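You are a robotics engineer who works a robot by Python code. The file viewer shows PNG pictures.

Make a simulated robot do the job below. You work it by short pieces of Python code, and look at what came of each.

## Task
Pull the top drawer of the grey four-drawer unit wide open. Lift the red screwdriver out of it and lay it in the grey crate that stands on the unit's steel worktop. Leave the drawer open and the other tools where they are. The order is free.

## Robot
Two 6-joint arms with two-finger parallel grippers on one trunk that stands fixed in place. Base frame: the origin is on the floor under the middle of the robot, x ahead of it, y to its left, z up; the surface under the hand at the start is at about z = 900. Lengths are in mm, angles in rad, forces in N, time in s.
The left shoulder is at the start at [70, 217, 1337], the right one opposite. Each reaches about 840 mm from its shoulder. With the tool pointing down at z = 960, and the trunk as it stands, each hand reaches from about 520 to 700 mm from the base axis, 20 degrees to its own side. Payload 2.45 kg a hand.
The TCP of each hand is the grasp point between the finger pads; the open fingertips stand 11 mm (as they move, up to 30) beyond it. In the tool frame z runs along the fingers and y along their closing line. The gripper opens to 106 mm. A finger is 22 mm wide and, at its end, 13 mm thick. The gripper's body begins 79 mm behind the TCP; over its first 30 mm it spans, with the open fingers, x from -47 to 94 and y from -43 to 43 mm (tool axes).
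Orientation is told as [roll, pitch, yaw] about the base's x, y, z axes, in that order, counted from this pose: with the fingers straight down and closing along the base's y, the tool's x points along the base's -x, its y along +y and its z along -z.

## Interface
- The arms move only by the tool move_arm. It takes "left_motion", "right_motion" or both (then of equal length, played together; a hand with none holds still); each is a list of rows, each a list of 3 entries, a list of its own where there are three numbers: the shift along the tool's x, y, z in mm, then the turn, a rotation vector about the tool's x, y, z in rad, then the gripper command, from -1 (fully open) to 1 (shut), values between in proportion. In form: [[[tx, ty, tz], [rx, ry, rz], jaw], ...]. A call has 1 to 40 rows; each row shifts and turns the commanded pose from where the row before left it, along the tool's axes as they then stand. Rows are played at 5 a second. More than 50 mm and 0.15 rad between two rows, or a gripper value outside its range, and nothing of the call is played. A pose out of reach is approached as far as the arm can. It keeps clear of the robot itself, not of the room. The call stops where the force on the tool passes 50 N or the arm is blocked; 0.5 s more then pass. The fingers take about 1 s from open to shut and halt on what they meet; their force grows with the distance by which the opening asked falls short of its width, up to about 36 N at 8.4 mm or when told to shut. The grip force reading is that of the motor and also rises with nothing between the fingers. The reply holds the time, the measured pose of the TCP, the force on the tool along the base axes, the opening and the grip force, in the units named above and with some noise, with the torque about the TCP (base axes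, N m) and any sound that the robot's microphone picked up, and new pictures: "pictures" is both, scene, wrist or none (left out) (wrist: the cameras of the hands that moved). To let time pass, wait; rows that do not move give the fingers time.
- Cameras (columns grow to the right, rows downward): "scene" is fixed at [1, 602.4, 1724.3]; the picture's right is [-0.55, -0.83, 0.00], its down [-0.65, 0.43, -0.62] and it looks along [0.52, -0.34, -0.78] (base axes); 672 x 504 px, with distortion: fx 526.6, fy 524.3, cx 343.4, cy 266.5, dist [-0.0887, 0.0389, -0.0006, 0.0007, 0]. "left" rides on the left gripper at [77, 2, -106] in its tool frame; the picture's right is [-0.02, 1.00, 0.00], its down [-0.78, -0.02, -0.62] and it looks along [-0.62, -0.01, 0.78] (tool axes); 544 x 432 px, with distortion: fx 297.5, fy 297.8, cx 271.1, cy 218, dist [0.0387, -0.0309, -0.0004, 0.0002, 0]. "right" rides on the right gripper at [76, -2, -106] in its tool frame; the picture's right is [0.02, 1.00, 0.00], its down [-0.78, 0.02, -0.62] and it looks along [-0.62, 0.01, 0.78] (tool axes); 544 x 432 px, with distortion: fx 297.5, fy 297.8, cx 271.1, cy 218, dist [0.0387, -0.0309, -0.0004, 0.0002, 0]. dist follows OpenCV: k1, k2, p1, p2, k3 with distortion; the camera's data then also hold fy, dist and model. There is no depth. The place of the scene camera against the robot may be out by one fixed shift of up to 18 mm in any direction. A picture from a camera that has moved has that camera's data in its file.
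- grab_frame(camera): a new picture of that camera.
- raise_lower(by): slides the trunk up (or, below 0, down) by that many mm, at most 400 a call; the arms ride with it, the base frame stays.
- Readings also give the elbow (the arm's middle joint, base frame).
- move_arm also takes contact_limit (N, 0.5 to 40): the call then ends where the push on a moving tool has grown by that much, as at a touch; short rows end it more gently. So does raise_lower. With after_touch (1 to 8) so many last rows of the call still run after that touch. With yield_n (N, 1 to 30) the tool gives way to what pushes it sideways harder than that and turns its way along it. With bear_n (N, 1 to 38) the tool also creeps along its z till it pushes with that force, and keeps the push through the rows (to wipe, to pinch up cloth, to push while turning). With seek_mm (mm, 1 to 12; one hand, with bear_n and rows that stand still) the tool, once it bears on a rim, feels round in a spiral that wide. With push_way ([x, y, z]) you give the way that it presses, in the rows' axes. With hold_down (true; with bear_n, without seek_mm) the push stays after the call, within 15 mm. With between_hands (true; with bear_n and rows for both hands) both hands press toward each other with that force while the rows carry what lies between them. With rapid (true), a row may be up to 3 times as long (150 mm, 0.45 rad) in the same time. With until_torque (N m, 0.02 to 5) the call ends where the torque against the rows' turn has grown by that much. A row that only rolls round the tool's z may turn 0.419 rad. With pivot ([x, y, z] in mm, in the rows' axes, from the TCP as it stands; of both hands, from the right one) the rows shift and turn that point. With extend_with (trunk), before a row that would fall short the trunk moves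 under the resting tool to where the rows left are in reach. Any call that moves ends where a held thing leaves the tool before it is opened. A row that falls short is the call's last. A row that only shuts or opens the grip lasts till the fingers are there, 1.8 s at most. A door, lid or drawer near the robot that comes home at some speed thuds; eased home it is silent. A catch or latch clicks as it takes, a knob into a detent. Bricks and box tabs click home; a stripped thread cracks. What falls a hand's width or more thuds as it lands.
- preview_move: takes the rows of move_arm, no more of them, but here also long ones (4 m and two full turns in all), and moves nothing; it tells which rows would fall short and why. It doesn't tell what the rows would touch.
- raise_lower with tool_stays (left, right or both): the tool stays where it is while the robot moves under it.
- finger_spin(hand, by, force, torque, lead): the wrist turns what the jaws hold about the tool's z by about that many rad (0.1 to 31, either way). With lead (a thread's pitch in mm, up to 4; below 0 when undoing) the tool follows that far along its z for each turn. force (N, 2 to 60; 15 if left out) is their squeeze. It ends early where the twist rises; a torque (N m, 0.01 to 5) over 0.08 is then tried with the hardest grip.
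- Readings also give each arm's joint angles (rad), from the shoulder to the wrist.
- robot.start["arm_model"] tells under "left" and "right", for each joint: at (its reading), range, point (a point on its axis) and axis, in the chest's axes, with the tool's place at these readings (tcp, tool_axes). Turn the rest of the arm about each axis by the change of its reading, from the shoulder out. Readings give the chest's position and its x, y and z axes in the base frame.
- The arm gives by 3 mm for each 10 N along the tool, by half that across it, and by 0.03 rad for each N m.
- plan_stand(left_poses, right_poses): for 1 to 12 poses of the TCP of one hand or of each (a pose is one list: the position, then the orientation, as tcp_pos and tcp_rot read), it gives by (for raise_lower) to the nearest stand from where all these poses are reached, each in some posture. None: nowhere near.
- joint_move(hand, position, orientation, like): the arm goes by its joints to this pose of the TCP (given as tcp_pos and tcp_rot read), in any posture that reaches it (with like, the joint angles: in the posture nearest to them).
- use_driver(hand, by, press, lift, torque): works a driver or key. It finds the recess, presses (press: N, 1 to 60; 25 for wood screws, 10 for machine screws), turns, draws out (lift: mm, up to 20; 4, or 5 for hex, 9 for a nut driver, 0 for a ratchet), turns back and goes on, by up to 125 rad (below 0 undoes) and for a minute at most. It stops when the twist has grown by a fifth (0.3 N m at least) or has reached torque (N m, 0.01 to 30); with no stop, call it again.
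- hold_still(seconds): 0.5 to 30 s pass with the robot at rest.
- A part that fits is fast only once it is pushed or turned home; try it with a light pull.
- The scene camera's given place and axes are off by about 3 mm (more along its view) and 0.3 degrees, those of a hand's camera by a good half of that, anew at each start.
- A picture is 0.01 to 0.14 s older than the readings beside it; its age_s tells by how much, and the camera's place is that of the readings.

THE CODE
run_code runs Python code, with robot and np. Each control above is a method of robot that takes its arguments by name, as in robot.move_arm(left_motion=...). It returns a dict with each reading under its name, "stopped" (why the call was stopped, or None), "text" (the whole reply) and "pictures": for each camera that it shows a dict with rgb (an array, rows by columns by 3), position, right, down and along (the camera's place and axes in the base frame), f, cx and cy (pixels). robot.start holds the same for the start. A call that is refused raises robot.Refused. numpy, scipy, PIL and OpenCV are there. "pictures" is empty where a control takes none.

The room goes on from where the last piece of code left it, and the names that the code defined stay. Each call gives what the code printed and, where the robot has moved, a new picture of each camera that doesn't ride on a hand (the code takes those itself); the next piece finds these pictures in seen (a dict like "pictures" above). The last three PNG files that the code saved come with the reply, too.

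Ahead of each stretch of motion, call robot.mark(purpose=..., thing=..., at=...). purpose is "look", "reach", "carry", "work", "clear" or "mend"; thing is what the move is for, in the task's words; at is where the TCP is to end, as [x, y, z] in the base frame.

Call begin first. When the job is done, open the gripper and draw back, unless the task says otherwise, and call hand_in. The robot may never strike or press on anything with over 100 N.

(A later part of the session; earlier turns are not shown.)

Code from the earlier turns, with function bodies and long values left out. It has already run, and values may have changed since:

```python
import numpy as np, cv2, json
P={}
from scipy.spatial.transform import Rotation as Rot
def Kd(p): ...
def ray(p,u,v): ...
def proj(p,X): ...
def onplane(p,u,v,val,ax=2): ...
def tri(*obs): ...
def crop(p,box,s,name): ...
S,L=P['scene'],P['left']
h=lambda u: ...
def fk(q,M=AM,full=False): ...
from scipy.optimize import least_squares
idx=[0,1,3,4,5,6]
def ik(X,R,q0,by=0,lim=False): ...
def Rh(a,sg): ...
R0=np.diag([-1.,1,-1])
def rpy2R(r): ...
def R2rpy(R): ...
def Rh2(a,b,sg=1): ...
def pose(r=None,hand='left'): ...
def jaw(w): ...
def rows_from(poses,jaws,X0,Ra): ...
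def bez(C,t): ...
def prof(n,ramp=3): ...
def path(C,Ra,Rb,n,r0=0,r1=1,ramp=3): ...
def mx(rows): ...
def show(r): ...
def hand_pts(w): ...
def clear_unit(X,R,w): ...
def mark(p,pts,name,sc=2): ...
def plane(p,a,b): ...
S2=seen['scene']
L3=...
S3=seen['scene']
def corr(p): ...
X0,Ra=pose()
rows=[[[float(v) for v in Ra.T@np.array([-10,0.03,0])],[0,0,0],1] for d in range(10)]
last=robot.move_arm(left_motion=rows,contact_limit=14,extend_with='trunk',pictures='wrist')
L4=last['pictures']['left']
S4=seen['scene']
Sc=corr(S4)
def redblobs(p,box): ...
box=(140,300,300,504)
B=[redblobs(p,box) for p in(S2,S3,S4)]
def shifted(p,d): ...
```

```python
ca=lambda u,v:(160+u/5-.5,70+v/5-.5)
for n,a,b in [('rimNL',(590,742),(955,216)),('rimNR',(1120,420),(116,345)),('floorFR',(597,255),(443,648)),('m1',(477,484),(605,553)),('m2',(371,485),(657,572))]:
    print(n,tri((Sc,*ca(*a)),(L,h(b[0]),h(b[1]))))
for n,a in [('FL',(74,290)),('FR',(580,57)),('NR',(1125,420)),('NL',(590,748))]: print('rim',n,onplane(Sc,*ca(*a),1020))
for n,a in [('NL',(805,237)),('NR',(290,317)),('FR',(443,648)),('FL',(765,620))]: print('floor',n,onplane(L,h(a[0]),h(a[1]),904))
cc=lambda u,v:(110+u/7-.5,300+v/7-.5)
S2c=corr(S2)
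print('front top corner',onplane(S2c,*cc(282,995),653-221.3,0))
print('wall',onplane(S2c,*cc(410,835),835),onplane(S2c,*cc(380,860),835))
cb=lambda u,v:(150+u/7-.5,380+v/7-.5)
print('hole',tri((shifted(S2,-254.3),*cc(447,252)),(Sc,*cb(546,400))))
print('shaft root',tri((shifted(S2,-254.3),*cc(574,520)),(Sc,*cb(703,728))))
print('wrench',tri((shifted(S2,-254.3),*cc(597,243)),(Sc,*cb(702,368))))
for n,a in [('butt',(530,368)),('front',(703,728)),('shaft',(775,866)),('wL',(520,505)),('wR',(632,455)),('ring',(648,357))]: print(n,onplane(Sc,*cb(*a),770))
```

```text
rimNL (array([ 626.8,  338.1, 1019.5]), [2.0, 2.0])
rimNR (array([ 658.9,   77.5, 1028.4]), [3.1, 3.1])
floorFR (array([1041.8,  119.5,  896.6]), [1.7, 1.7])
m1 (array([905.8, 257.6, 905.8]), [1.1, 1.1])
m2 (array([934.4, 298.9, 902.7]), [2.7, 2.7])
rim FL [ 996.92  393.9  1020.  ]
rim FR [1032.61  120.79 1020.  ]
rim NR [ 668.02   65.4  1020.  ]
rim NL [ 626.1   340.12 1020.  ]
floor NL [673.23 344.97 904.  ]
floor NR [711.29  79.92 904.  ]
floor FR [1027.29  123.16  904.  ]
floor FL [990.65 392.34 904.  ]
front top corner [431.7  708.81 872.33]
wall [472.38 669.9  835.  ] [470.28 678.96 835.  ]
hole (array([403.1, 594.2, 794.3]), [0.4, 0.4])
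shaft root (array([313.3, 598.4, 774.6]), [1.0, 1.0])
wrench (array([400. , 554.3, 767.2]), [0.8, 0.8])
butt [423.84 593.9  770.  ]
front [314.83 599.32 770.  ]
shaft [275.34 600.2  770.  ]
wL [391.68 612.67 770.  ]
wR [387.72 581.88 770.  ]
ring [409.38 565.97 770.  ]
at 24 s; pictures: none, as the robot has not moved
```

```python
O=np.array([626,341,0.]);cu=np.array([.990,.141,0]);cv=np.array([.141,-.990,0])
def hand_cloud(w):
    pts=[]
    for sy in(-1,1):
        for x in(-11,11):
            pts+= [[x,sy*(w/2+12),28],[x,sy*(w/2),31],[x,sy*(w/2+20),0],[x,sy*(w/2+24),-30],[x,sy*(w/4+34),-60]]
    for z in(-79,-95,-110,-125,-140):
        for x in np.linspace(-47,94,7):
            for y in(-43,0,43):
                if z<-130 and x>50: continue
                pts.append([x,y,z])
    for z in(-160,-180,-200,-220):
        for t in np.arange(0,6.28,.52): pts.append([48*np.cos(t),48*np.sin(t),z])
    return np.array(pts,float)
def crate_clear(p):
    u=(p-O)@cu;v=(p-O)@cv;z=p[...,2]
    ins=np.minimum(np.minimum(u,375-u),np.minimum(v,275-v))-np.clip((1020-z)/116,0,1)*7
    dh=np.where(ins>0,ins,np.maximum(-ins-15,0))
    return np.hypot(dh,np.maximum(z-1023,0)).min(axis=-1)
HC=hand_cloud(46)
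out=[]
U,V=np.meshgrid(np.arange(60,220,10),np.arange(50,230,10));U=U.ravel();V=V.ravel()
C=O+U[:,None]*cu+V[:,None]*cv+[0,0,922]
for flip in(0,1):
 for phi in range(-20,41,10):
  Rp=Rot.from_rotvec([0,-np.radians(phi),0]).as_matrix()@Rot.from_rotvec([0,0,np.pi*flip]).as_matrix()@R0
  wp=np.array([368,596,776])-(217+21)*Rp[:,2]
  for psi in range(-180,180,10):
   for rho in(-25,-15,0,15,25):
    Rw=Rot.from_euler('xz',[rho,psi],degrees=True).as_matrix();R=Rw@Rp
    T=C-21*R[:,2]
    sd=np.array([[-158,0,0],[55,15,0],[55,-15,0]])@Rw.T
    p=C[:,None]+sd;u=(p-O)@cu;v=(p-O)@cv
    c1=(np.minimum(np.minimum(u,375-u),np.minimum(v,275-v))-7).min(1)
    c2=crate_clear(T[:,None]+HC@R.T)
    W=T-217*R[:,2]
    for by in(50,0,-50):
        sh=np.array([70,217,1337+by])
        ok=np.linalg.norm(W-sh,axis=1)<612
        c=np.where(ok,np.minimum(c1,c2),-99);i=c.argmax()
        out.append((round(c[i]),by,flip,phi,psi,rho,U[i],V[i],round(np.linalg.norm(wp-sh))))
for by in(50,0,-50):
  for r in(0,15,25):
    print('by',by,'rho',r)
    for o in sorted([o for o in out if o[1]==by and abs(o[5])==r and o[-1]<618],reverse=True)[:4]: print('  ',[int(v) for v in o])
```

```text
by 50 rho 0
   [-37, 50, 1, 40, -10, 0, 120, 90, 590]
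   [-37, 50, 0, 40, -10, 0, 120, 90, 590]
   [-41, 50, 1, 40, -30, 0, 90, 130, 590]
   [-41, 50, 0, 40, -30, 0, 90, 130, 590]
by 50 rho 15
   [0, 50, 1, 40, -50, 15, 90, 200, 590]
   [0, 50, 1, 40, -60, 15, 70, 160, 590]
   [0, 50, 1, 30, -50, 15, 90, 150, 583]
   [0, 50, 1, 30, -60, 15, 70, 160, 583]
by 50 rho 25
   [0, 50, 1, 40, 80, -25, 60, 70, 590]
   [0, 50, 1, 40, 70, -25, 90, 70, 590]
   [0, 50, 1, 40, 60, -25, 110, 60, 590]
   [0, 50, 1, 40, -40, 25, 120, 130, 590]
by 0 rho 0
   [-13, 0, 1, 40, -40, 0, 100, 170, 555]
   [-13, 0, 0, 40, -40, 0, 100, 170, 555]
   [-15, 0, 1, 40, 10, 0, 150, 60, 555]
   [-15, 0, 0, 40, 10, 0, 150, 60, 555]
by 0 rho 15
   [0, 0, 1, 40, 80, -15, 60, 70, 555]
   [0, 0, 1, 40, 70, -15, 90, 70, 555]
   [0, 0, 1, 40, 60, -15, 110, 60, 555]
   [0, 0, 1, 40, 50, -15, 130, 60, 555]
by 0 rho 25
   [8, 0, 0, 0, 100, -25, 110, 70, 580]
   [5, 0, 0, 10, 100, -25, 100, 90, 562]
   [4, 0, 1, 10, 100, -25, 100, 90, 562]
   [4, 0, 1, 10, -80, 25, 100, 170, 562]
by -50 rho 0
   [11, -50, 0, -20, -170, 0, 100, 90, 608]
   [8, -50, 0, -20, -180, 0, 100, 90, 608]
   [7, -50, 0, -20, -160, 0, 100, 100, 608]
   [6, -50, 0, -20, 170, 0, 100, 90, 608]
by -50 rho 15
   [16, -50, 0, -10, 100, -15, 90, 90, 579]
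   [15, -50, 1, 40, -20, 15, 170, 100, 522]
   [13, -50, 1, 40, 30, -15, 170, 90, 522]
   [13, -50, 1, 40, -10, 15, 170, 100, 522]
by -50 rho 25
   [20, -50, 0, 0, 100, -25, 120, 90, 554]
   [20, -50, 0, -10, 100, -25, 120, 90, 579]
   [18, -50, 0, 0, 110, -25, 120, 90, 554]
   [14, -50, 0, -10, 120, -25, 130, 90, 579]
at 24 s; pictures: none, as the robot has not moved
```

```python
Rr=P['right']
print('pie tab',tri((corr(S),h(933),h(292)),(Rr,h(648),h(232))),'pie centre',tri((corr(S),h(987),h(285)),(Rr,h(448),h(228))), tri((corr(S),h(921),h(335)),(Rr,h(825),h(205))))
from scipy.optimize import minimize
X0,Ra=pose();qn=np.array(last['left_joint angles'])
qa,e=ik(X0-30*Ra[:,2],Ra,qn,50);print(qa,e)
Rp=Rot.from_euler('z',-3,degrees=True).as_matrix()@R0
Hov=np.array([368,596.5,952.])
qb,e=ik(Hov,Rp,[0.3,.8,0,1.3,0.6,-1.7,-1],50);print(qb,e)
boxes=[([133,308,792],[178,512,807]),([178,105,730],[197,710,873]),([197,668,740],[700,682,840]),([622,96,870],[1240,712,902])]
HC=hand_cloud(38)
def dclear(X,R,HC=HC):
    p=X+HC@R.T
    return min(np.linalg.norm(np.maximum(0,np.maximum(np.array(lo)-p,p-np.array(hi))),axis=1).min() for lo,hi in boxes)
def fkb(q,by):
    X,R=fk(q);return X+[0,0,by],Rot.from_matrix(R).as_matrix()
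ts=np.linspace(0,1,21)
def curve(v):
    c1=qa.copy();c2=qa.copy();c1[idx]=v[:6];c2[idx]=v[6:]
    return np.array([bez([qa,c1,c2,qb],t) for t in ts])
def resid(v):
    Q=curve(v);PS=[fkb(q,50) for q in Q]
    Xs=np.array([p[0] for p in PS]);cl=np.array([dclear(*p) for p in PS])
    need=np.minimum(32,10+np.arange(len(ts))*7)
    dr=np.array([Rot.from_matrix(b[1]@a[1].T).as_rotvec() for a,b in zip(PS[:-1],PS[1:])])
    return np.r_[np.diff(Xs,axis=0).ravel()/150,dr.ravel()*1.5,np.diff(Q,axis=0).ravel()*.5,np.maximum(0,need-cl)/5,np.maximum(0,-1.11-Q[:,0])*30,np.maximum(0,Q[:,5]+.4)*10,np.maximum(0,-1.95-Q[:,5])*10]
v0=np.r_[(qa+(qb-qa)*.3)[idx],(qa+(qb-qa)*.6)[idx]];v0[0]=-1.15;v0[6]=-1.0
o=least_squares(resid,v0,max_nfev=60)
Q=curve(o.x)
for q in Q:
    X,R=fkb(q,50);print(q,X.round(),R[:,2],round(dclear(X,R)))
```

```text
pie tab (array([ 646.6, -175.7,  938.2]), [14.3, 14.3]) pie centre (array([ 638.4, -245.9,  932.6]), [4.0, 4.0]) (array([ 624.6, -123. ,  926.8]), [2.0, 2.0])
[-1.11  0.26  0.    1.59 -2.1  -0.64  0.89] 1.9578510343593354e-10
[-0.17  1.16  0.    1.29  1.22 -1.29 -0.32] 9.995341662680812e-14
[-1.11  0.26  0.    1.59 -2.1  -0.64  0.89] [107. 390. 820.] [ 0.74  0.42 -0.52] 10
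[-1.11  0.24  0.    1.6  -1.95 -0.71  0.8 ] [100. 405. 827.] [ 0.69  0.53 -0.5 ] 17
[-1.11  0.26  0.    1.62 -1.77 -0.77  0.71] [ 91. 429. 832.] [ 0.62  0.62 -0.48] 24
[-1.11  0.3   0.    1.64 -1.55 -0.84  0.64] [ 81. 458. 837.] [ 0.53  0.7  -0.48] 33
[-1.11  0.38  0.    1.67 -1.32 -0.9   0.57] [ 71. 490. 840.] [ 0.42  0.76 -0.5 ] 43
[-1.11  0.48  0.    1.69 -1.07 -0.97  0.51] [ 64. 520. 842.] [ 0.31  0.79 -0.53] 61
[-1.11  0.59  0.    1.71 -0.8  -1.03  0.45] [ 60. 546. 843.] [ 0.19  0.8  -0.57] 78
[-1.1   0.72  0.    1.73 -0.53 -1.09  0.4 ] [ 61. 567. 845.] [ 0.07  0.78 -0.62] 69
[-1.09  0.85  0.    1.75 -0.25 -1.14  0.35] [ 66. 581. 849.] [-0.05  0.75 -0.66] 59
[-1.07  0.99  0.    1.76  0.02 -1.19  0.3 ] [ 76. 588. 856.] [-0.16  0.69 -0.7 ] 50
[-1.05  1.12  0.    1.77  0.28 -1.24  0.26] [ 90. 589. 868.] [-0.26  0.63 -0.73] 40
[-1.01  1.25  0.    1.77  0.53 -1.28  0.21] [108. 586. 882.] [-0.35  0.56 -0.75] 35
[-0.97  1.36  0.    1.76  0.76 -1.31  0.17] [129. 580. 900.] [-0.43  0.49 -0.76] 41
[-0.92  1.45  0.    1.75  0.96 -1.34  0.12] [153. 573. 920.] [-0.48  0.41 -0.77] 32
[-0.86  1.52  0.    1.72  1.13 -1.36  0.07] [181. 566. 939.] [-0.51  0.33 -0.8 ] 33
[-0.78  1.56  0.    1.68  1.27 -1.37  0.02] [211. 562. 957.] [-0.5   0.26 -0.83] 50
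[-0.69  1.57  0.    1.63  1.36 -1.38 -0.04] [243. 563. 973.] [-0.45  0.19 -0.87] 76
[-0.59  1.54  0.    1.57  1.41 -1.37 -0.1 ] [276. 569. 984.] [-0.37  0.12 -0.92] 102
[-0.47  1.46  0.    1.49  1.41 -1.36 -0.16] [308. 580. 988.] [-0.26  0.07 -0.96] 126
[-0.33  1.34  0.    1.4   1.35 -1.33 -0.24] [338. 593. 980.] [-0.13  0.03 -0.99] 120
[-0.17  1.16  0.    1.29  1.22 -1.29 -0.32] [368. 596. 952.] [ 0.  0. -1.] 93
at 24 s; pictures: none, as the robot has not moved
```

```python
def curve(v):
    cs=[]
    for k in range(3):
        c=qa.copy();c[idx]=v[6*k:6*k+6];cs.append(c)
    return np.array([bez([qa]+cs+[qb],t) for t in ts])
def resid(v):
    Q=curve(v);PS=[fkb(q,50) for q in Q]
    Xs=np.array([p[0] for p in PS]);cl=np.array([dclear(*p) for p in PS])
    need=np.minimum(32,10+np.arange(len(ts))*7)
    dr=np.array([Rot.from_matrix(b[1]@a[1].T).as_rotvec() for a,b in zip(PS[:-1],PS[1:])])
    zx=np.array([p[1][0,2] for p in PS])
    return np.r_[np.diff(Xs,axis=0).ravel()/150,np.diff(Xs,2,axis=0).ravel()/100,dr.ravel()*2,np.diff(Q,axis=0).ravel()*.5,np.maximum(0,need-cl)/5,np.maximum(0,-1.115-Q[:,0])*30,np.maximum(0,Q[:,5]+.4)*10,np.maximum(0,-1.95-Q[:,5])*10,np.maximum(0,Q[:,1]-1.25)*10,np.maximum(0,-zx)*1]
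v0=np.r_[(qa+(qb-qa)*.25)[idx],(qa+(qb-qa)*.5)[idx],(qa+(qb-qa)*.75)[idx]];v0[0]=-1.15;v0[6]=-1.15;v0[12]=-.8
o=least_squares(resid,v0,max_nfev=80)
Q=curve(o.x)
for q in Q:
    X,R=fkb(q,50);print(q,X.round(),R[:,2],round(dclear(X,R)))
```

```text
[-1.11  0.26  0.    1.59 -2.1  -0.64  0.89] [107. 390. 820.] [ 0.74  0.42 -0.52] 10
[-1.11  0.24  0.    1.59 -1.93 -0.72  0.78] [ 99. 409. 826.] [ 0.68  0.54 -0.49] 17
[-1.1   0.24  0.    1.59 -1.77 -0.8   0.7 ] [ 83. 432. 830.] [ 0.6   0.65 -0.47] 25
[-1.1   0.26  0.    1.59 -1.61 -0.87  0.63] [ 64. 458. 832.] [ 0.5   0.73 -0.46] 42
[-1.1   0.31  0.    1.58 -1.44 -0.94  0.59] [ 41. 486. 832.] [ 0.4   0.79 -0.46] 64
[-1.1   0.37  0.    1.56 -1.27 -0.99  0.55] [ 19. 515. 833.] [ 0.29  0.84 -0.47] 91
[-1.1   0.44  0.    1.55 -1.08 -1.03  0.53] [ -2. 545. 834.] [ 0.19  0.86 -0.48] 116
[-1.11  0.53  0.    1.53 -0.89 -1.05  0.51] [-19. 575. 836.] [ 0.08  0.87 -0.49] 123
[-1.12  0.63  0.    1.52 -0.68 -1.06  0.5 ] [-29. 603. 839.] [-0.02  0.85 -0.52] 130
[-1.12  0.74  0.    1.51 -0.46 -1.05  0.48] [-32. 628. 841.] [-0.11  0.83 -0.55] 135
[-1.12  0.85  0.    1.5  -0.23 -1.03  0.46] [-27. 647. 843.] [-0.19  0.78 -0.6 ] 130
[-1.12  0.96  0.    1.5   0.01 -1.    0.43] [-12. 659. 844.] [-0.25  0.72 -0.65] 114
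[-1.1   1.07  0.    1.49  0.25 -0.96  0.39] [ 13. 663. 845.] [-0.29  0.64 -0.71] 92
[-1.08  1.17  0.    1.49  0.48 -0.93  0.35] [ 47. 661. 847.] [-0.31  0.55 -0.78] 66
[-1.03  1.25  0.    1.48  0.7  -0.9   0.29] [ 89. 654. 850.] [-0.3   0.46 -0.84] 30
[-0.97  1.32  0.    1.47  0.91 -0.88  0.22] [136. 644. 857.] [-0.26  0.37 -0.89] 27
[-0.88  1.36  0.    1.46  1.08 -0.88  0.14] [188. 634. 870.] [-0.21  0.29 -0.94] 0
[-0.76  1.38  0.    1.43  1.21 -0.92  0.04] [239. 625. 887.] [-0.14  0.21 -0.97] 26
[-0.61  1.35  0.    1.4   1.29 -0.99 -0.06] [287. 618. 909.] [-0.07  0.14 -0.99] 48
[-0.42  1.28  0.    1.36  1.3  -1.11 -0.18] [330. 611. 932.] [-0.02  0.07 -1.  ] 71
[-0.17  1.16  0.    1.29  1.22 -1.29 -0.32] [368. 596. 952.] [ 0.  0. -1.] 93
at 24 s; pictures: none, as the robot has not moved
```

```python
ts=np.linspace(0,1,25)
def sdclear(X,R,HC=HC):
    p=X+HC@R.T;o=[]
    for lo,hi in boxes:
        d=np.maximum(np.array(lo)-p,p-np.array(hi));o.append((np.linalg.norm(np.maximum(0,d),axis=1)+np.minimum(d.max(1),0)).min())
    return min(o)
def resid(v):
    Q=curve(v);PS=[fkb(q,50) for q in Q]
    Xs=np.array([p[0] for p in PS]);cl=np.array([sdclear(*p) for p in PS])
    need=np.minimum(32,10+np.arange(len(ts))*6)
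    dr=np.array([Rot.from_matrix(b[1]@a[1].T).as_rotvec() for a,b in zip(PS[:-1],PS[1:])])
    return np.r_[np.diff(Xs,axis=0).ravel()/100,np.diff(Xs,2,axis=0).ravel()/60,dr.ravel()*2,np.diff(Q,axis=0).ravel()*.5,np.maximum(0,need-cl)/5,np.maximum(0,-1.12-Q[:,0])*30,np.maximum(0,Q[:,5]+.4)*10,np.maximum(0,-1.95-Q[:,5])*10,np.maximum(0,Q[:,1]-1.2)*10,np.maximum(0,.15-Q[:,1])*10]
v0=np.array([[-1.15,.2,2.0,-1.4,-1.1,.5],[-.9,.4,2.3,-.3,-1.1,0],[-.3,.9,1.9,.8,-1.2,-.3]]).ravel()
o=least_squares(resid,v0,max_nfev=80)
Q=curve(o.x)
for q in Q:
    X,R=fkb(q,50);print(q,X.round(),R[:,2],round(sdclear(X,R)),(X-217*R[:,2]).round())
```

```text
[-1.11  0.26  0.    1.59 -2.1  -0.64  0.89] [107. 390. 820.] [ 0.74  0.42 -0.52] 10 [-54. 299. 934.]
[-1.12  0.23  0.    1.65 -2.03 -0.82  0.8 ] [123. 405. 863.] [ 0.75  0.56 -0.36] 15 [-40. 284. 941.]
[-1.12  0.23  0.    1.71 -1.94 -0.96  0.74] [131. 422. 898.] [ 0.71  0.66 -0.24] 26 [-24. 279. 950.]
[-1.12  0.26  0.    1.77 -1.84 -1.05  0.69] [137. 440. 923.] [ 0.66  0.73 -0.17] 28 [ -7. 282. 960.]
[-1.12  0.3   0.    1.82 -1.73 -1.11  0.66] [145. 457. 939.] [ 0.62  0.77 -0.14] 34 [ 11. 290. 970.]
[-1.11  0.37  0.    1.86 -1.6  -1.14  0.64] [157. 473. 948.] [ 0.59  0.8  -0.15] 39 [ 29. 300. 980.]
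[-1.09  0.45  0.    1.9  -1.46 -1.15  0.63] [172. 486. 950.] [ 0.57  0.8  -0.18] 38 [ 49. 312. 989.]
[-1.08  0.53  0.    1.92 -1.31 -1.15  0.62] [190. 497. 948.] [ 0.55  0.8  -0.23] 37 [ 70. 324. 999.]
[-1.05  0.62  0.    1.95 -1.15 -1.13  0.6 ] [210. 506. 943.] [ 0.55  0.78 -0.3 ] 34 [  92.  336. 1008.]
[-1.02  0.71  0.    1.96 -0.98 -1.11  0.59] [231. 512. 937.] [ 0.54  0.76 -0.37] 32 [ 115.  348. 1018.]
[-0.99  0.79  0.    1.96 -0.81 -1.09  0.56] [251. 517. 929.] [ 0.52  0.73 -0.45] 37 [ 138.  360. 1027.]
[-0.95  0.88  0.    1.96 -0.64 -1.07  0.54] [270. 522. 923.] [ 0.5   0.69 -0.52] 47 [ 162.  371. 1036.]
[-0.9   0.95  0.    1.95 -0.46 -1.05  0.5 ] [286. 527. 918.] [ 0.46  0.66 -0.59] 54 [ 186.  383. 1046.]
[-0.86  1.02  0.    1.93 -0.28 -1.04  0.45] [301. 533. 914.] [ 0.42  0.63 -0.65] 57 [ 210.  396. 1056.]
[-0.8   1.07  0.    1.9  -0.1  -1.03  0.4 ] [313. 540. 913.] [ 0.37  0.6  -0.71] 63 [ 234.  410. 1067.]
[-0.74  1.12  0.    1.87  0.08 -1.03  0.33] [323. 548. 913.] [ 0.31  0.57 -0.76] 71 [ 257.  424. 1079.]
[-0.68  1.15  0.    1.83  0.25 -1.04  0.26] [331. 557. 915.] [ 0.24  0.54 -0.81] 82 [ 278.  440. 1091.]
[-0.62  1.18  0.    1.78  0.42 -1.06  0.18] [338. 564. 919.] [ 0.18  0.5  -0.85] 93 [ 298.  457. 1103.]
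[-0.55  1.19  0.    1.72  0.58 -1.09  0.1 ] [343. 571. 922.] [ 0.12  0.44 -0.89] 90 [ 316.  475. 1115.]
[-0.49  1.2   0.    1.66  0.72 -1.12  0.01] [347. 575. 927.] [ 0.07  0.38 -0.92] 89 [ 332.  494. 1127.]
[-0.42  1.2   0.    1.59  0.86 -1.16 -0.07] [351. 579. 931.] [ 0.03  0.3  -0.95] 89 [ 345.  514. 1138.]
[-0.35  1.19  0.    1.52  0.98 -1.2  -0.15] [355. 581. 936.] [ 0.    0.21 -0.98] 90 [ 355.  534. 1148.]
[-0.29  1.18  0.    1.45  1.08 -1.24 -0.22] [359. 583. 941.] [-0.01  0.13 -0.99] 92 [ 362.  555. 1156.]
[-0.23  1.17  0.    1.37  1.16 -1.27 -0.28] [364. 588. 946.] [-0.01  0.06 -1.  ] 93 [ 366.  576. 1163.]
[-0.17  1.16  0.    1.29  1.22 -1.29 -0.32] [368. 596. 952.] [ 0.  0. -1.] 93 [ 368.  596. 1169.]
at 24 s; pictures: none, as the robot has not moved
```

```python
def fing(w):
    return np.array([[x,sy*(w/2+t),z] for sy in(-1,1) for x in(-11,0,11) for z,tt in[(31,(0,6)),(27,(0,13)),(15,(0,14)),(0,(0,21)),(-15,(0,20)),(-30,(0,24)),(-50,(0,26))] for t in tt],float)
HD=np.r_[hand_cloud(34),fing(34)]
def sdclear(X,R):
    p=X+HD@R.T;o=[]
    for lo,hi in boxes[1:]+[([138,326,793],[178,336,804]),([138,485,793],[178,495,804])]:
        d=np.maximum(np.array(lo)-p,p-np.array(hi));o.append((np.linalg.norm(np.maximum(0,d),axis=1)+np.minimum(d.max(1),0)).min())
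    o.append((np.sqrt((p[:,0]-138.5)**2+(p[:,2]-798.5)**2+np.maximum(0,np.abs(p[:,1]-410)-100)**2)-6).min())
    return min(o)
Rb=Rot.from_rotvec([0,-.07,0]).as_matrix()@Ra
off=X0-fkb(qn,50)[0];print(off)
qa,e=ik(X0-off-44*Ra[:,2],Rb,qn,50);print(qa)
def resid(v):
    Q=curve(v);PS=[fkb(q,50) for q in Q]
    Xs=np.array([p[0] for p in PS]);cl=np.array([sdclear(p[0]+off,p[1]) for p in PS])
    need=np.minimum(32,18+np.arange(len(ts))*4)
    dr=np.array([Rot.from_matrix(b[1]@a[1].T).as_rotvec() for a,b in zip(PS[:-1],PS[1:])])
    return np.r_[np.diff(Xs,axis=0).ravel()/70,np.diff(Xs,2,axis=0).ravel()/60,dr.ravel()*2.5,np.diff(Q,axis=0).ravel()*.5,np.maximum(0,need-cl)/4,np.maximum(0,-1.125-Q[:,0])*30,np.maximum(0,Q[:,5]+.4)*10,np.maximum(0,-1.95-Q[:,5])*10,np.maximum(0,Q[:,1]-1.2)*10,np.maximum(0,.2-Q[:,1])*10]
o=least_squares(resid,o.x,max_nfev=60)
tsave=ts;ts=np.linspace(0,1,201);Qd=curve(o.x);ts=tsave
PS=[(fkb(q,50)[0]+off*(1-t),fkb(q,50)[1]) for q,t in zip(Qd,np.linspace(0,1,201))]
print('min clear',[round(sdclear(*p)) for p in PS[:60:3]])
def resample(PS,Qd,dx=30,dr=.13,dq=.2):
    c=[max(np.linalg.norm(b[0]-a[0])/dx,np.linalg.norm(Rot.from_matrix(b[1]@a[1].T).as_rotvec())/dr,np.abs(q2-q1).max()/dq) for a,b,q1,q2 in zip(PS[:-1],PS[1:],Qd[:-1],Qd[1:])]
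    c=np.r_[0,np.cumsum(c)];n=int(np.ceil(c[-1]))+1
    return [PS[int(np.abs(c-u*c[-1]).argmin())] for u in prof(n,2)]
ps=[(X0,Ra)]+path([X0,X0-44*Ra[:,2]],Ra,Rb,3,ramp=2)+resample(PS,Qd)
ps[-1]=(Hov,Rp)
ws=[34]*8+list(np.minimum(60,34+6*np.arange(1,len(ps)-7)))
rowsB=rows_from(ps,[jaw(w) for w in ws],X0,Ra);print(mx(rowsB))
for X,R in ps: print(X.round(),R[:,2],round(sdclear(X,R)))
print(robot.preview_move(left_motion=rowsB)['text'])
```

```text
[ 1.42  2.51 -1.36]
[-1.13  0.23  0.    1.55 -2.24 -0.72  1.03]
min clear [17, 14, 17, 23, 30, 33, 36, 39, 40, 38, 38, 37, 36, 35, 34, 33, 32, 32, 33, 33]
(np.float64(31.628989169950515), np.float64(0.13697815098735444), 26)
[130. 403. 805.] [ 0.74  0.42 -0.52] 7
[121. 398. 810.] [ 0.75  0.42 -0.51] 11
[105. 389. 822.] [ 0.77  0.42 -0.48] 11
[ 97. 384. 828.] [ 0.78  0.42 -0.47] 17
[100. 388. 838.] [ 0.78  0.47 -0.42] 14
[106. 401. 862.] [ 0.76  0.56 -0.33] 25
[112. 418. 886.] [ 0.72  0.64 -0.25] 36
[118. 437. 906.] [ 0.68  0.71 -0.19] 39
[128. 458. 923.] [ 0.64  0.75 -0.16] 36
[145. 480. 937.] [ 0.59  0.79 -0.16] 33
[168. 498. 943.] [ 0.57  0.8  -0.2 ] 33
[192. 510. 943.] [ 0.55  0.8  -0.26] 33
[216. 517. 940.] [ 0.53  0.78 -0.34] 32
[240. 522. 934.] [ 0.5   0.75 -0.43] 36
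[259. 525. 929.] [ 0.47  0.72 -0.51] 45
[275. 529. 924.] [ 0.42  0.69 -0.58] 56
[289. 534. 920.] [ 0.36  0.67 -0.65] 67
[300. 541. 918.] [ 0.29  0.64 -0.71] 74
[310. 549. 918.] [ 0.22  0.6  -0.77] 84
[318. 559. 920.] [ 0.13  0.55 -0.83] 97
[326. 567. 924.] [ 0.06  0.47 -0.88] 94
[335. 573. 929.] [-0.    0.38 -0.92] 92
[343. 577. 935.] [-0.03  0.27 -0.96] 93
[353. 582. 941.] [-0.04  0.16 -0.99] 94
[364. 590. 949.] [-0.02  0.04 -1.  ] 95
[368. 596. 952.] [ 0.  0. -1.] 94
every row is in reach
at 24 s; pictures: scene
```

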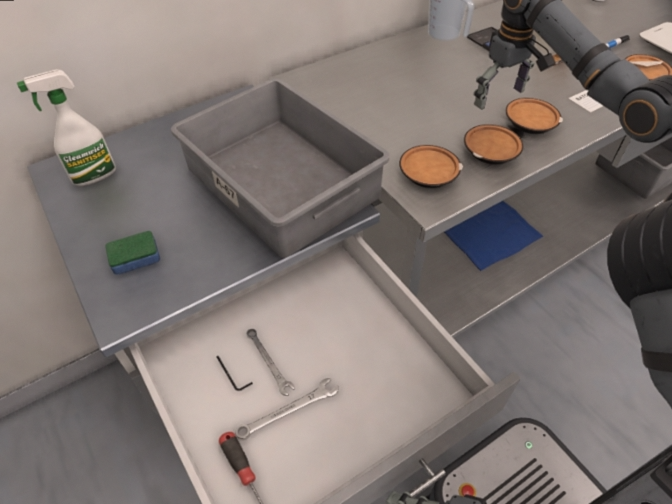

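```python
fl=lambda X:[float(v) for v in X]
robot.mark(purpose='clear',thing='handle of the top drawer',at=fl(ps[3][0]))
last=robot.move_arm(left_motion=rowsB[:4]);show(last)
assert last['stopped'] is None and np.linalg.norm(pose()[0]-ps[3][0])<5 and last['left_opening']>28
robot.mark(purpose='reach',thing='red screwdriver',at=[368,596,797])
last=robot.move_arm(left_motion=rowsB[4:],pictures='both');show(last)
L5=last['pictures']['left'];S5=last['pictures']['scene']
mark(L5,[[313,598.4,775],[421,594,776],[368,596,776],[412,566,764],[213,601,770]],'a.png')
```

```text
stopped None
clock 26.7
left_tcp_pos [91.2, 381.5, 828.4]
left_tcp_rot [1.069, 0.22, -1.19]
left_contact_force [-0.7, -0.2, -0.4]
left_torque [-0.01, -0.01, -0.01]
left_opening 34.0
left_grip_force 0.1
left_joint angles [-1.131, 0.216, 0.0, 1.546, -2.244, -0.733, 1.033]
left_elbow [-180.4, 282.2, 1236.2]
chest position [2.6, 0.6, 1386.2]
Traceback (most recent call last):
  File "code23", line 5, in <module>
    assert last['stopped'] is None and np.linalg.norm(pose()[0]-ps[3][0])<5 and last['left_opening']>28
           ^^^^^^^^^^^^^^^^^^^^^^^^^^^^^^^^^^^^^^^^^^^^^^^^^^^^^^^^^^^^^^^^^^^^^^^^^^^^^^^^^^^^^^^^^^^^
AssertionError
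at 27 s; pictures: scene
```

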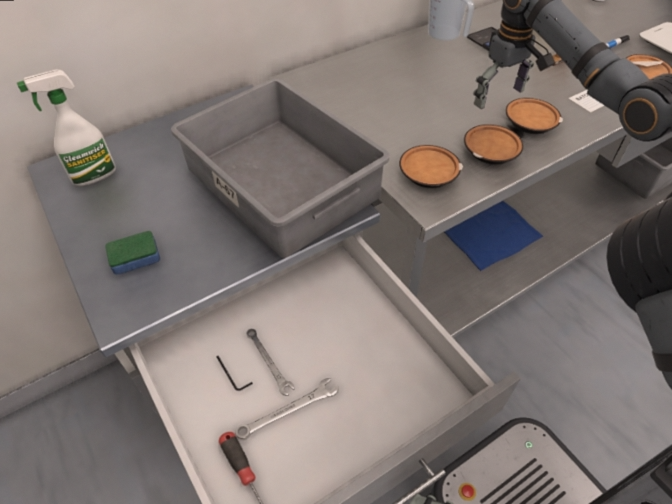

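```python
X0,Ra=pose()
ps2=[(X+np.array([-4,-2,0])*max(0,1-i/4),R) for i,(X,R) in enumerate(ps[4:])]
rows=rows_from(ps2,[jaw(w) for w in ws[4:]],X0,Ra);print(mx(rows))
pv=robot.preview_move(left_motion=rows)['text'];print(pv)
if 'every row' in pv:
    robot.mark(purpose='reach',thing='red screwdriver',at=[368,596,797])
    last=robot.move_arm(left_motion=rows,pictures='both');show(last)
    L5=last['pictures']['left'];S5=last['pictures']['scene']
    mark(L5,[[313,598.4,775],[421,594,776],[368,596,776],[412,566,764],[213,601,770]],'a.png')
```

```text
(np.float64(31.628989169950515), np.float64(0.13697815098735444), 22)
every row is in reach
stopped None
clock 32.4
left_tcp_pos [368.4, 595.8, 954.7]
left_tcp_rot [0.005, -0.001, -0.052]
left_contact_force [-0.5, -0.5, 0.3]
left_torque [0.0, 0.01, -0.03]
left_opening 60.0
left_grip_force 0.1
left_joint angles [-0.218, 1.203, 0.0, 1.323, 1.26, -1.265, -0.293]
left_elbow [77.9, 494.2, 1274.4]
chest position [4.3, 1.8, 1387.8]
at 32 s; pictures: scene, a.png
```

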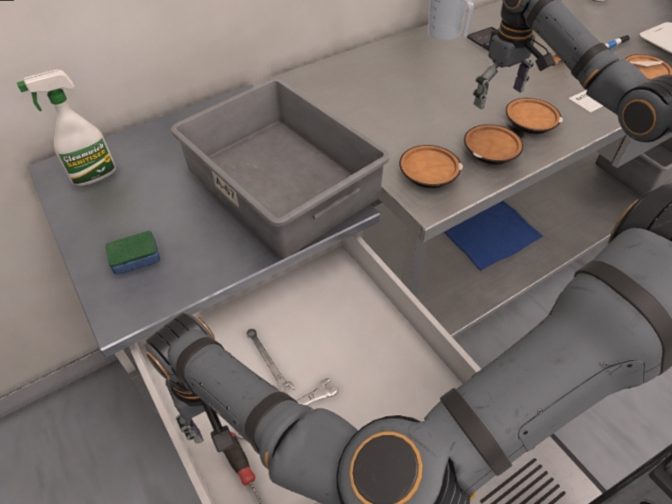

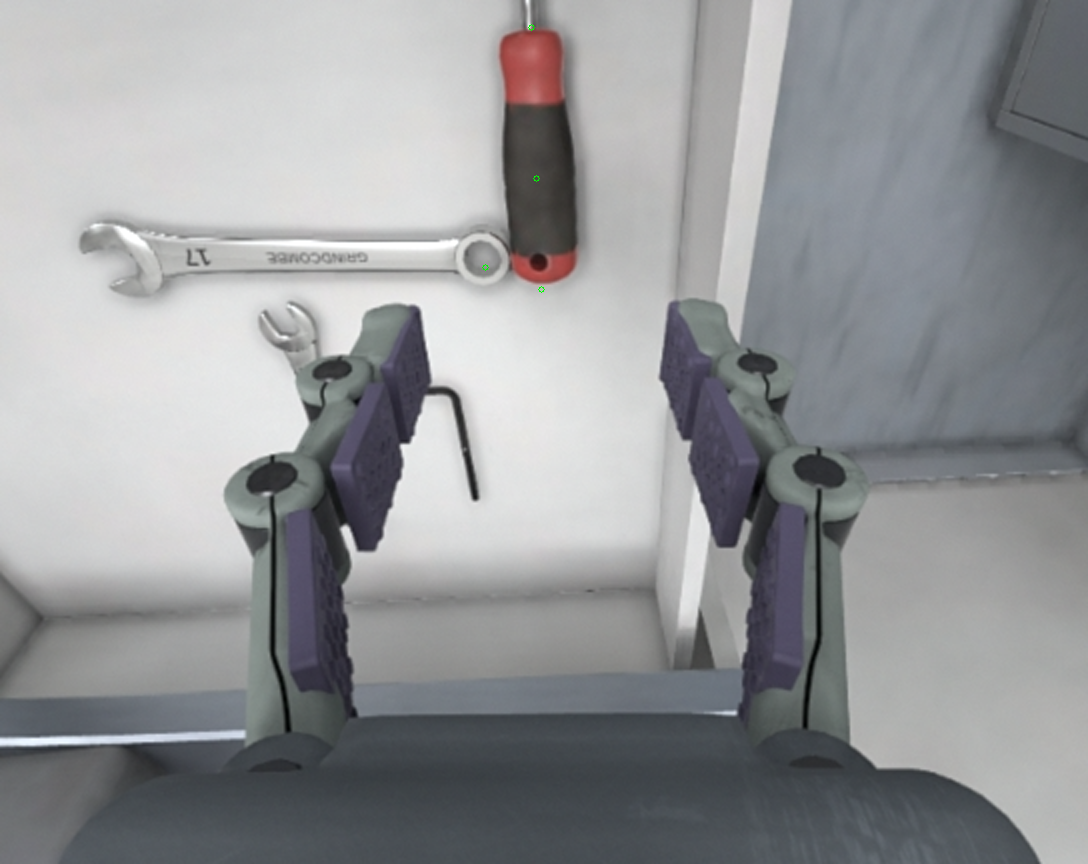

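```python
HC=hand_cloud(46)
for by in(-40,-50,-60):
  for rho,u in[(18,100),(20,105),(20,110),(22,115),(25,125)]:
    R=Rot.from_euler('xz',[-rho,98.1],degrees=True).as_matrix()@R0
    C=O+u*cu+88*cv+[0,0,924];T=C-19*R[:,2]
    q,e=ik(T-[5,0,-3],R,[1.2,.1,0,.5,0,-1.2,-1.7],by)
    print(by,rho,u,T.round(),q,round(e,3),round(crate_clear(T+HC@R.T)))
R=Rot.from_euler('xz',[-20,98.1],degrees=True).as_matrix()@R0;T=O+105*cu+88*cv+[0,0,924]-19*R[:,2]
print(robot.plan_stand(left_poses=[fl(T)+fl(R2rpy(R)),[368,596,795,0,0,-.05]])['text'])
print(last['right_tcp_pos'])
```

```text
-40 18 100 [732. 267. 942.] [ 1.01  0.07  0.    0.6   0.01 -1.3  -4.63] 0.0 22
-40 20 105 [736. 268. 942.] [ 0.99  0.07  0.    0.63  0.01 -1.28 -4.63] 0.0 22
-40 20 110 [741. 268. 942.] [ 1.03  0.07  0.    0.56  0.01 -1.24 -4.63] 0.0 27
-40 22 115 [745. 269. 942.] [ 1.01  0.07  0.    0.59  0.01 -1.22 -4.63] 0.0 27
-40 25 125 [754. 270. 941.] [ 1.    0.07  0.    0.59  0.   -1.16 -4.62] 0.0 28
-50 18 100 [732. 267. 942.] [ 1.01  0.07  0.    0.64  0.01 -1.34 -4.63] 0.0 22
-50 20 105 [736. 268. 942.] [ 0.99  0.07  0.    0.67  0.01 -1.31 -4.63] 0.0 22
-50 20 110 [741. 268. 942.] [ 1.03  0.07  0.    0.6   0.01 -1.28 -4.63] 0.0 27
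-50 22 115 [745. 269. 942.] [ 1.01  0.07  0.    0.63  0.01 -1.25 -4.63] 0.0 27
-50 25 125 [754. 270. 941.] [ 1.    0.07  0.    0.63  0.   -1.19 -4.62] 0.0 28
-60 18 100 [732. 267. 942.] [ 1.01  0.07  0.    0.67  0.01 -1.37 -4.63] 0.0 22
-60 20 105 [736. 268. 942.] [ 0.99  0.07  0.    0.7   0.01 -1.34 -4.63] 0.0 22
-60 20 110 [741. 268. 942.] [ 1.03  0.07  0.    0.63  0.01 -1.31 -4.63] 0.0 27
-60 22 115 [745. 269. 942.] [ 1.01  0.07  0.    0.66  0.01 -1.28 -4.63] 0.0 27
-60 25 125 [754. 270. 941.] [ 1.    0.07  0.    0.66  0.   -1.23 -4.62] 0.0 28
by: None
[641.0, -215.4, 1075.9]
at 32 s; pictures: scene
```

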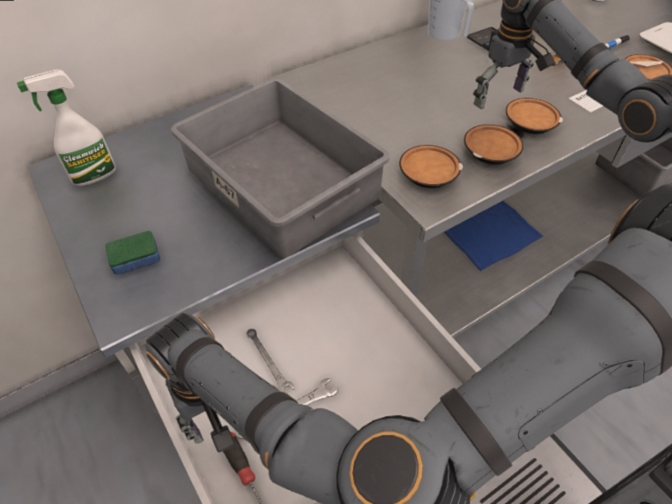

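```python
def ps_(T,R): return robot.plan_stand(left_poses=[fl(T)+fl(R2rpy(R))])['text']
print('pick',robot.plan_stand(left_poses=[[368,596,795,0,0,-.05]])['text'])
for rho,u in[(20,105),(20,95),(20,85),(20,75),(20,60),(25,110),(25,100),(30,120)]:
    R=Rot.from_euler('xz',[-rho,98.1],degrees=True).as_matrix()@R0;T=O+u*cu+88*cv+[0,0,924]-19*R[:,2]
    X0,Ra=pose()
    pv=robot.preview_move(left_motion=rows_from([(T+[0,0,100],R)],[0],X0,Ra))['text']
    print(rho,u,T.round(),(T-217*R[:,2]).round(),ps_(T,R),'|',pv)
```

```text
pick by: -200.0
20 105 [736. 268. 942.] [ 662.  257. 1146.] by: None | every row is in reach
20 95 [726. 266. 942.] [ 653.  256. 1146.] by: -200.0 | every row is in reach
20 85 [716. 265. 942.] [ 643.  254. 1146.] by: -200.0 | every row is in reach
20 75 [706. 264. 942.] [ 633.  253. 1146.] by: -200.0 | every row is in reach
20 60 [691. 261. 942.] [ 618.  251. 1146.] by: -200.0 | every row is in reach
25 110 [739. 268. 941.] [ 649.  255. 1138.] by: -200.0 | every row is in reach
25 100 [729. 267. 941.] [ 639.  254. 1138.] by: -200.0 | every row is in reach
30 120 [748. 269. 940.] [ 640.  254. 1128.] by: -200.0 | every row is in reach
at 32 s; pictures: scene
```

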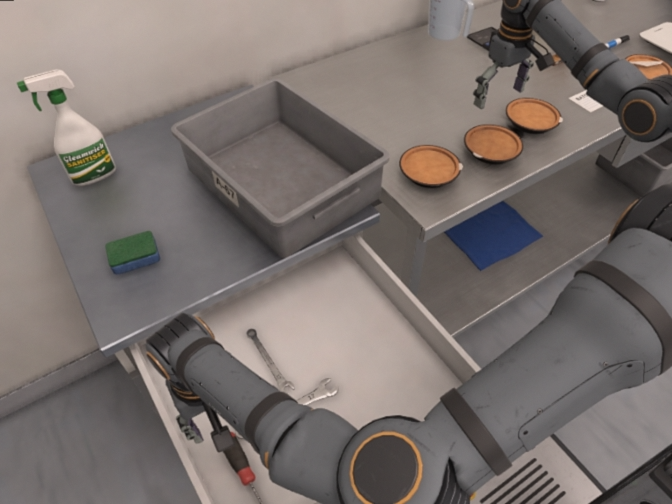

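```python
robot.mark(purpose='reach',thing='red screwdriver',at=[368,596,797])
last=robot.raise_lower(by=-100);show(last);print(last['right_tcp_pos'],last['right_contact_force'])
r=robot.grab_frame(camera='left');L6=r['pictures']['left']
mark(L6,[[313,598.4,775],[421,594,776],[368,596,776],[412,566,764]],'a.png')
crop(L5,(20,0,320,270),4,'b.png')
```

```text
stopped None
clock 34.2
left_tcp_pos [367.0, 598.1, 852.7]
left_tcp_rot [0.003, -0.001, -0.052]
left_contact_force [0.0, 1.0, -1.0]
left_torque [-0.04, 0.01, -0.01]
left_opening 60.0
left_grip_force 0.1
left_joint angles [-0.223, 1.208, 0.0, 1.325, 1.267, -1.262, -0.293]
left_elbow [76.3, 493.6, 1178.0]
chest position [4.0, 1.9, 1286.3]
[641.7, -216.4, 975.7] [1.1, 0.6, -0.2]
at 34 s; pictures: scene, a.png, b.png
```

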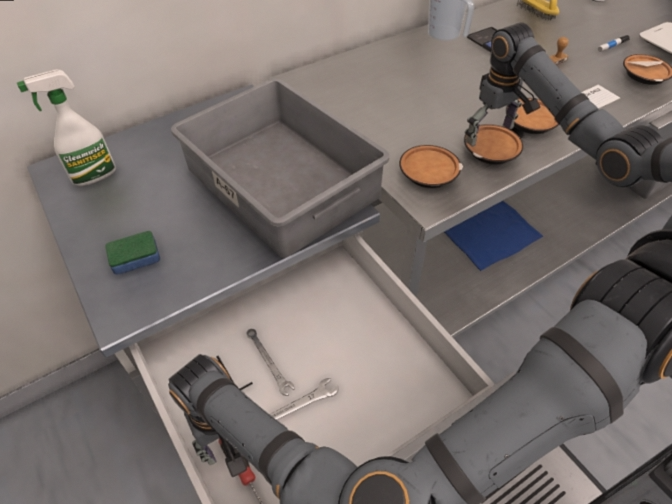

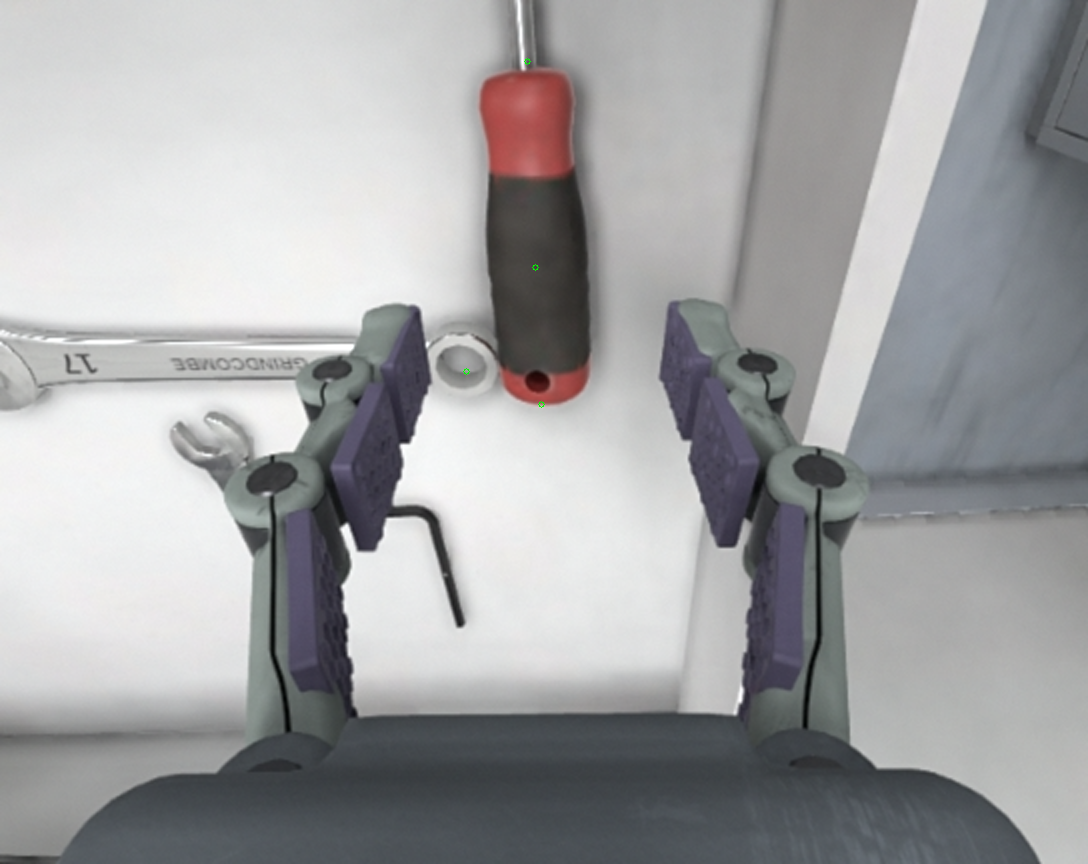

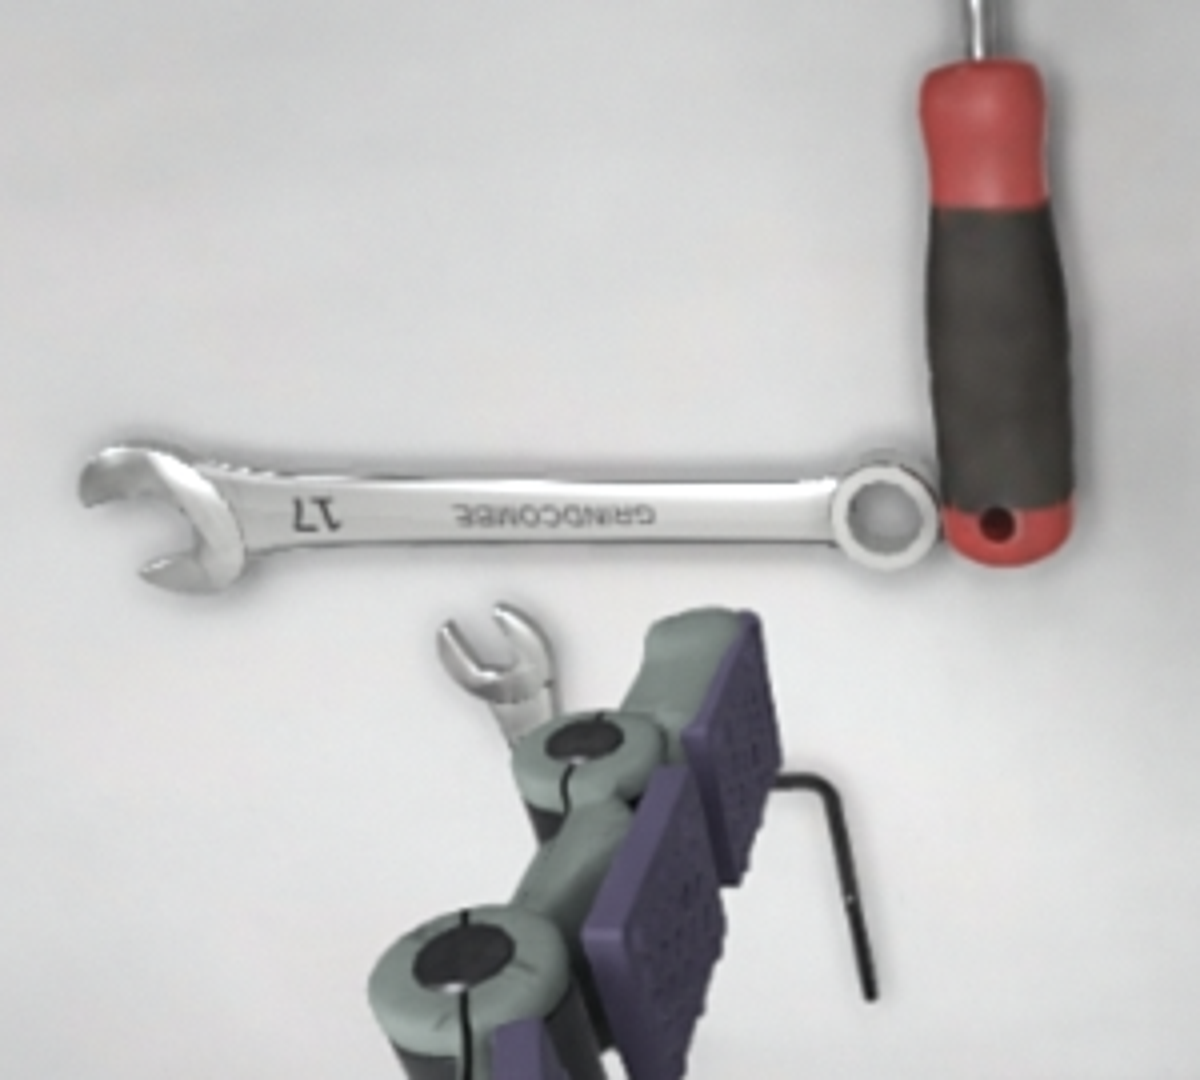

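```python
c5=lambda u,v:(20+u/4-.5,v/4-.5)
H=lambda u,v:(u/2-.5,v/2-.5)
for n,a,b in [('key end',(870,998),(461,626)),('key bend',(822,783),(430,513)),('hole',(996,523),(537,381)),('17',(316,514),(80,364)),('E',(455,517),(171,364)),('jaw',(503,604),(213,413)),('ring',(885,516),(462,367))]:
    print(n,tri((L5,*c5(*a)),(L6,*H(*b))))
for n,a in[('root',(527,69)),('L',(488,270)),('R',(588,270)),('buttL',(502,378)),('buttR',(590,372)),('neckL',(490,176)),('neckR',(575,170)),('shaft',(524,2))]: print(n,onplane(L6,*H(*a),776))
print('w5',onplane(L5,*c5(926,350),776),onplane(L5,*c5(1070,350),776))
print('wall floor',onplane(L6,*H(745,220),760),onplane(L5,*H(688,200),760))
print('tip',[ (pose()[1].T@(ray(L6,*H(*a))[0]+t*ray(L6,*H(*a))[1]-pose()[0])) for a in [(418,307),(671,302)] for t in [(11-77)/(pose()[1].T@ray(L6,*H(*a))[1])[0]]])
```

```text
key end (array([576.8, 536.8, 763. ]), [0.4, 0.4])
key bend (array([487.7, 536. , 762.7]), [1.0, 1.0])
hole (array([399. , 594.2, 793.8]), [0.1, 0.1])
17 (array([396.1, 424.6, 766.4]), [0.7, 0.7])
E (array([398.4, 459. , 767.6]), [0.2, 0.2])
jaw (array([425.2, 460.1, 761.3]), [0.5, 0.5])
ring (array([402.2, 567. , 776.7]), [0.1, 0.1])
root [314.61 598.24 776.  ]
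L [367.65 580.9  776.  ]
R [370.07 612.65 776.  ]
buttL [408.32 580.55 776.  ]
buttR [408.23 612.35 776.  ]
neckL [339.81 585.22 776.  ]
neckR [340.04 609.71 776.  ]
shaft [300.64 598.78 776.  ]
w5 [365.49 581.25 776.  ] [367.94 613.31 776.  ]
wall floor [363.95 665.21 760.  ] [387.93 667.96 760.  ]
tip [array([  8.46, -30.72,  30.89]), array([ 8.46, 31.86, 30.66])]
at 34 s; pictures: none, as the robot has not moved
```

```python
Rp=Rot.from_euler('z',-1.4,degrees=True).as_matrix()@R0
Gp=np.array([366,597,796.])
X0,Ra=pose()
ps=path([X0,Gp+[0,0,25],Gp],Ra,Rp,6,ramp=2)
rows=rows_from(ps+[(Gp,Rp)],[jaw(56)]*6+[1],X0,Ra)
print(robot.preview_move(left_motion=rows)['text'])
robot.mark(purpose='reach',thing='red screwdriver',at=fl(Gp))
last=robot.move_arm(left_motion=rows,pictures='wrist');show(last)
L7=last['pictures']['left'];mark(L7,[],'a.png')
```

```text
every row is in reach
stopped None
clock 36.7
left_tcp_pos [368.1, 595.5, 797.3]
left_tcp_rot [0.005, 0.001, -0.022]
left_contact_force [0.6, -0.5, -0.2]
left_torque [-0.03, -0.01, 0.02]
left_opening 33.4
left_grip_force 35.4
left_joint angles [-0.08, 0.993, 0.0, 1.173, 1.052, -1.278, -0.367]
left_elbow [84.3, 465.1, 1125.2]
chest position [4.3, 1.8, 1286.3]
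at 37 s; pictures: scene, a.png
```

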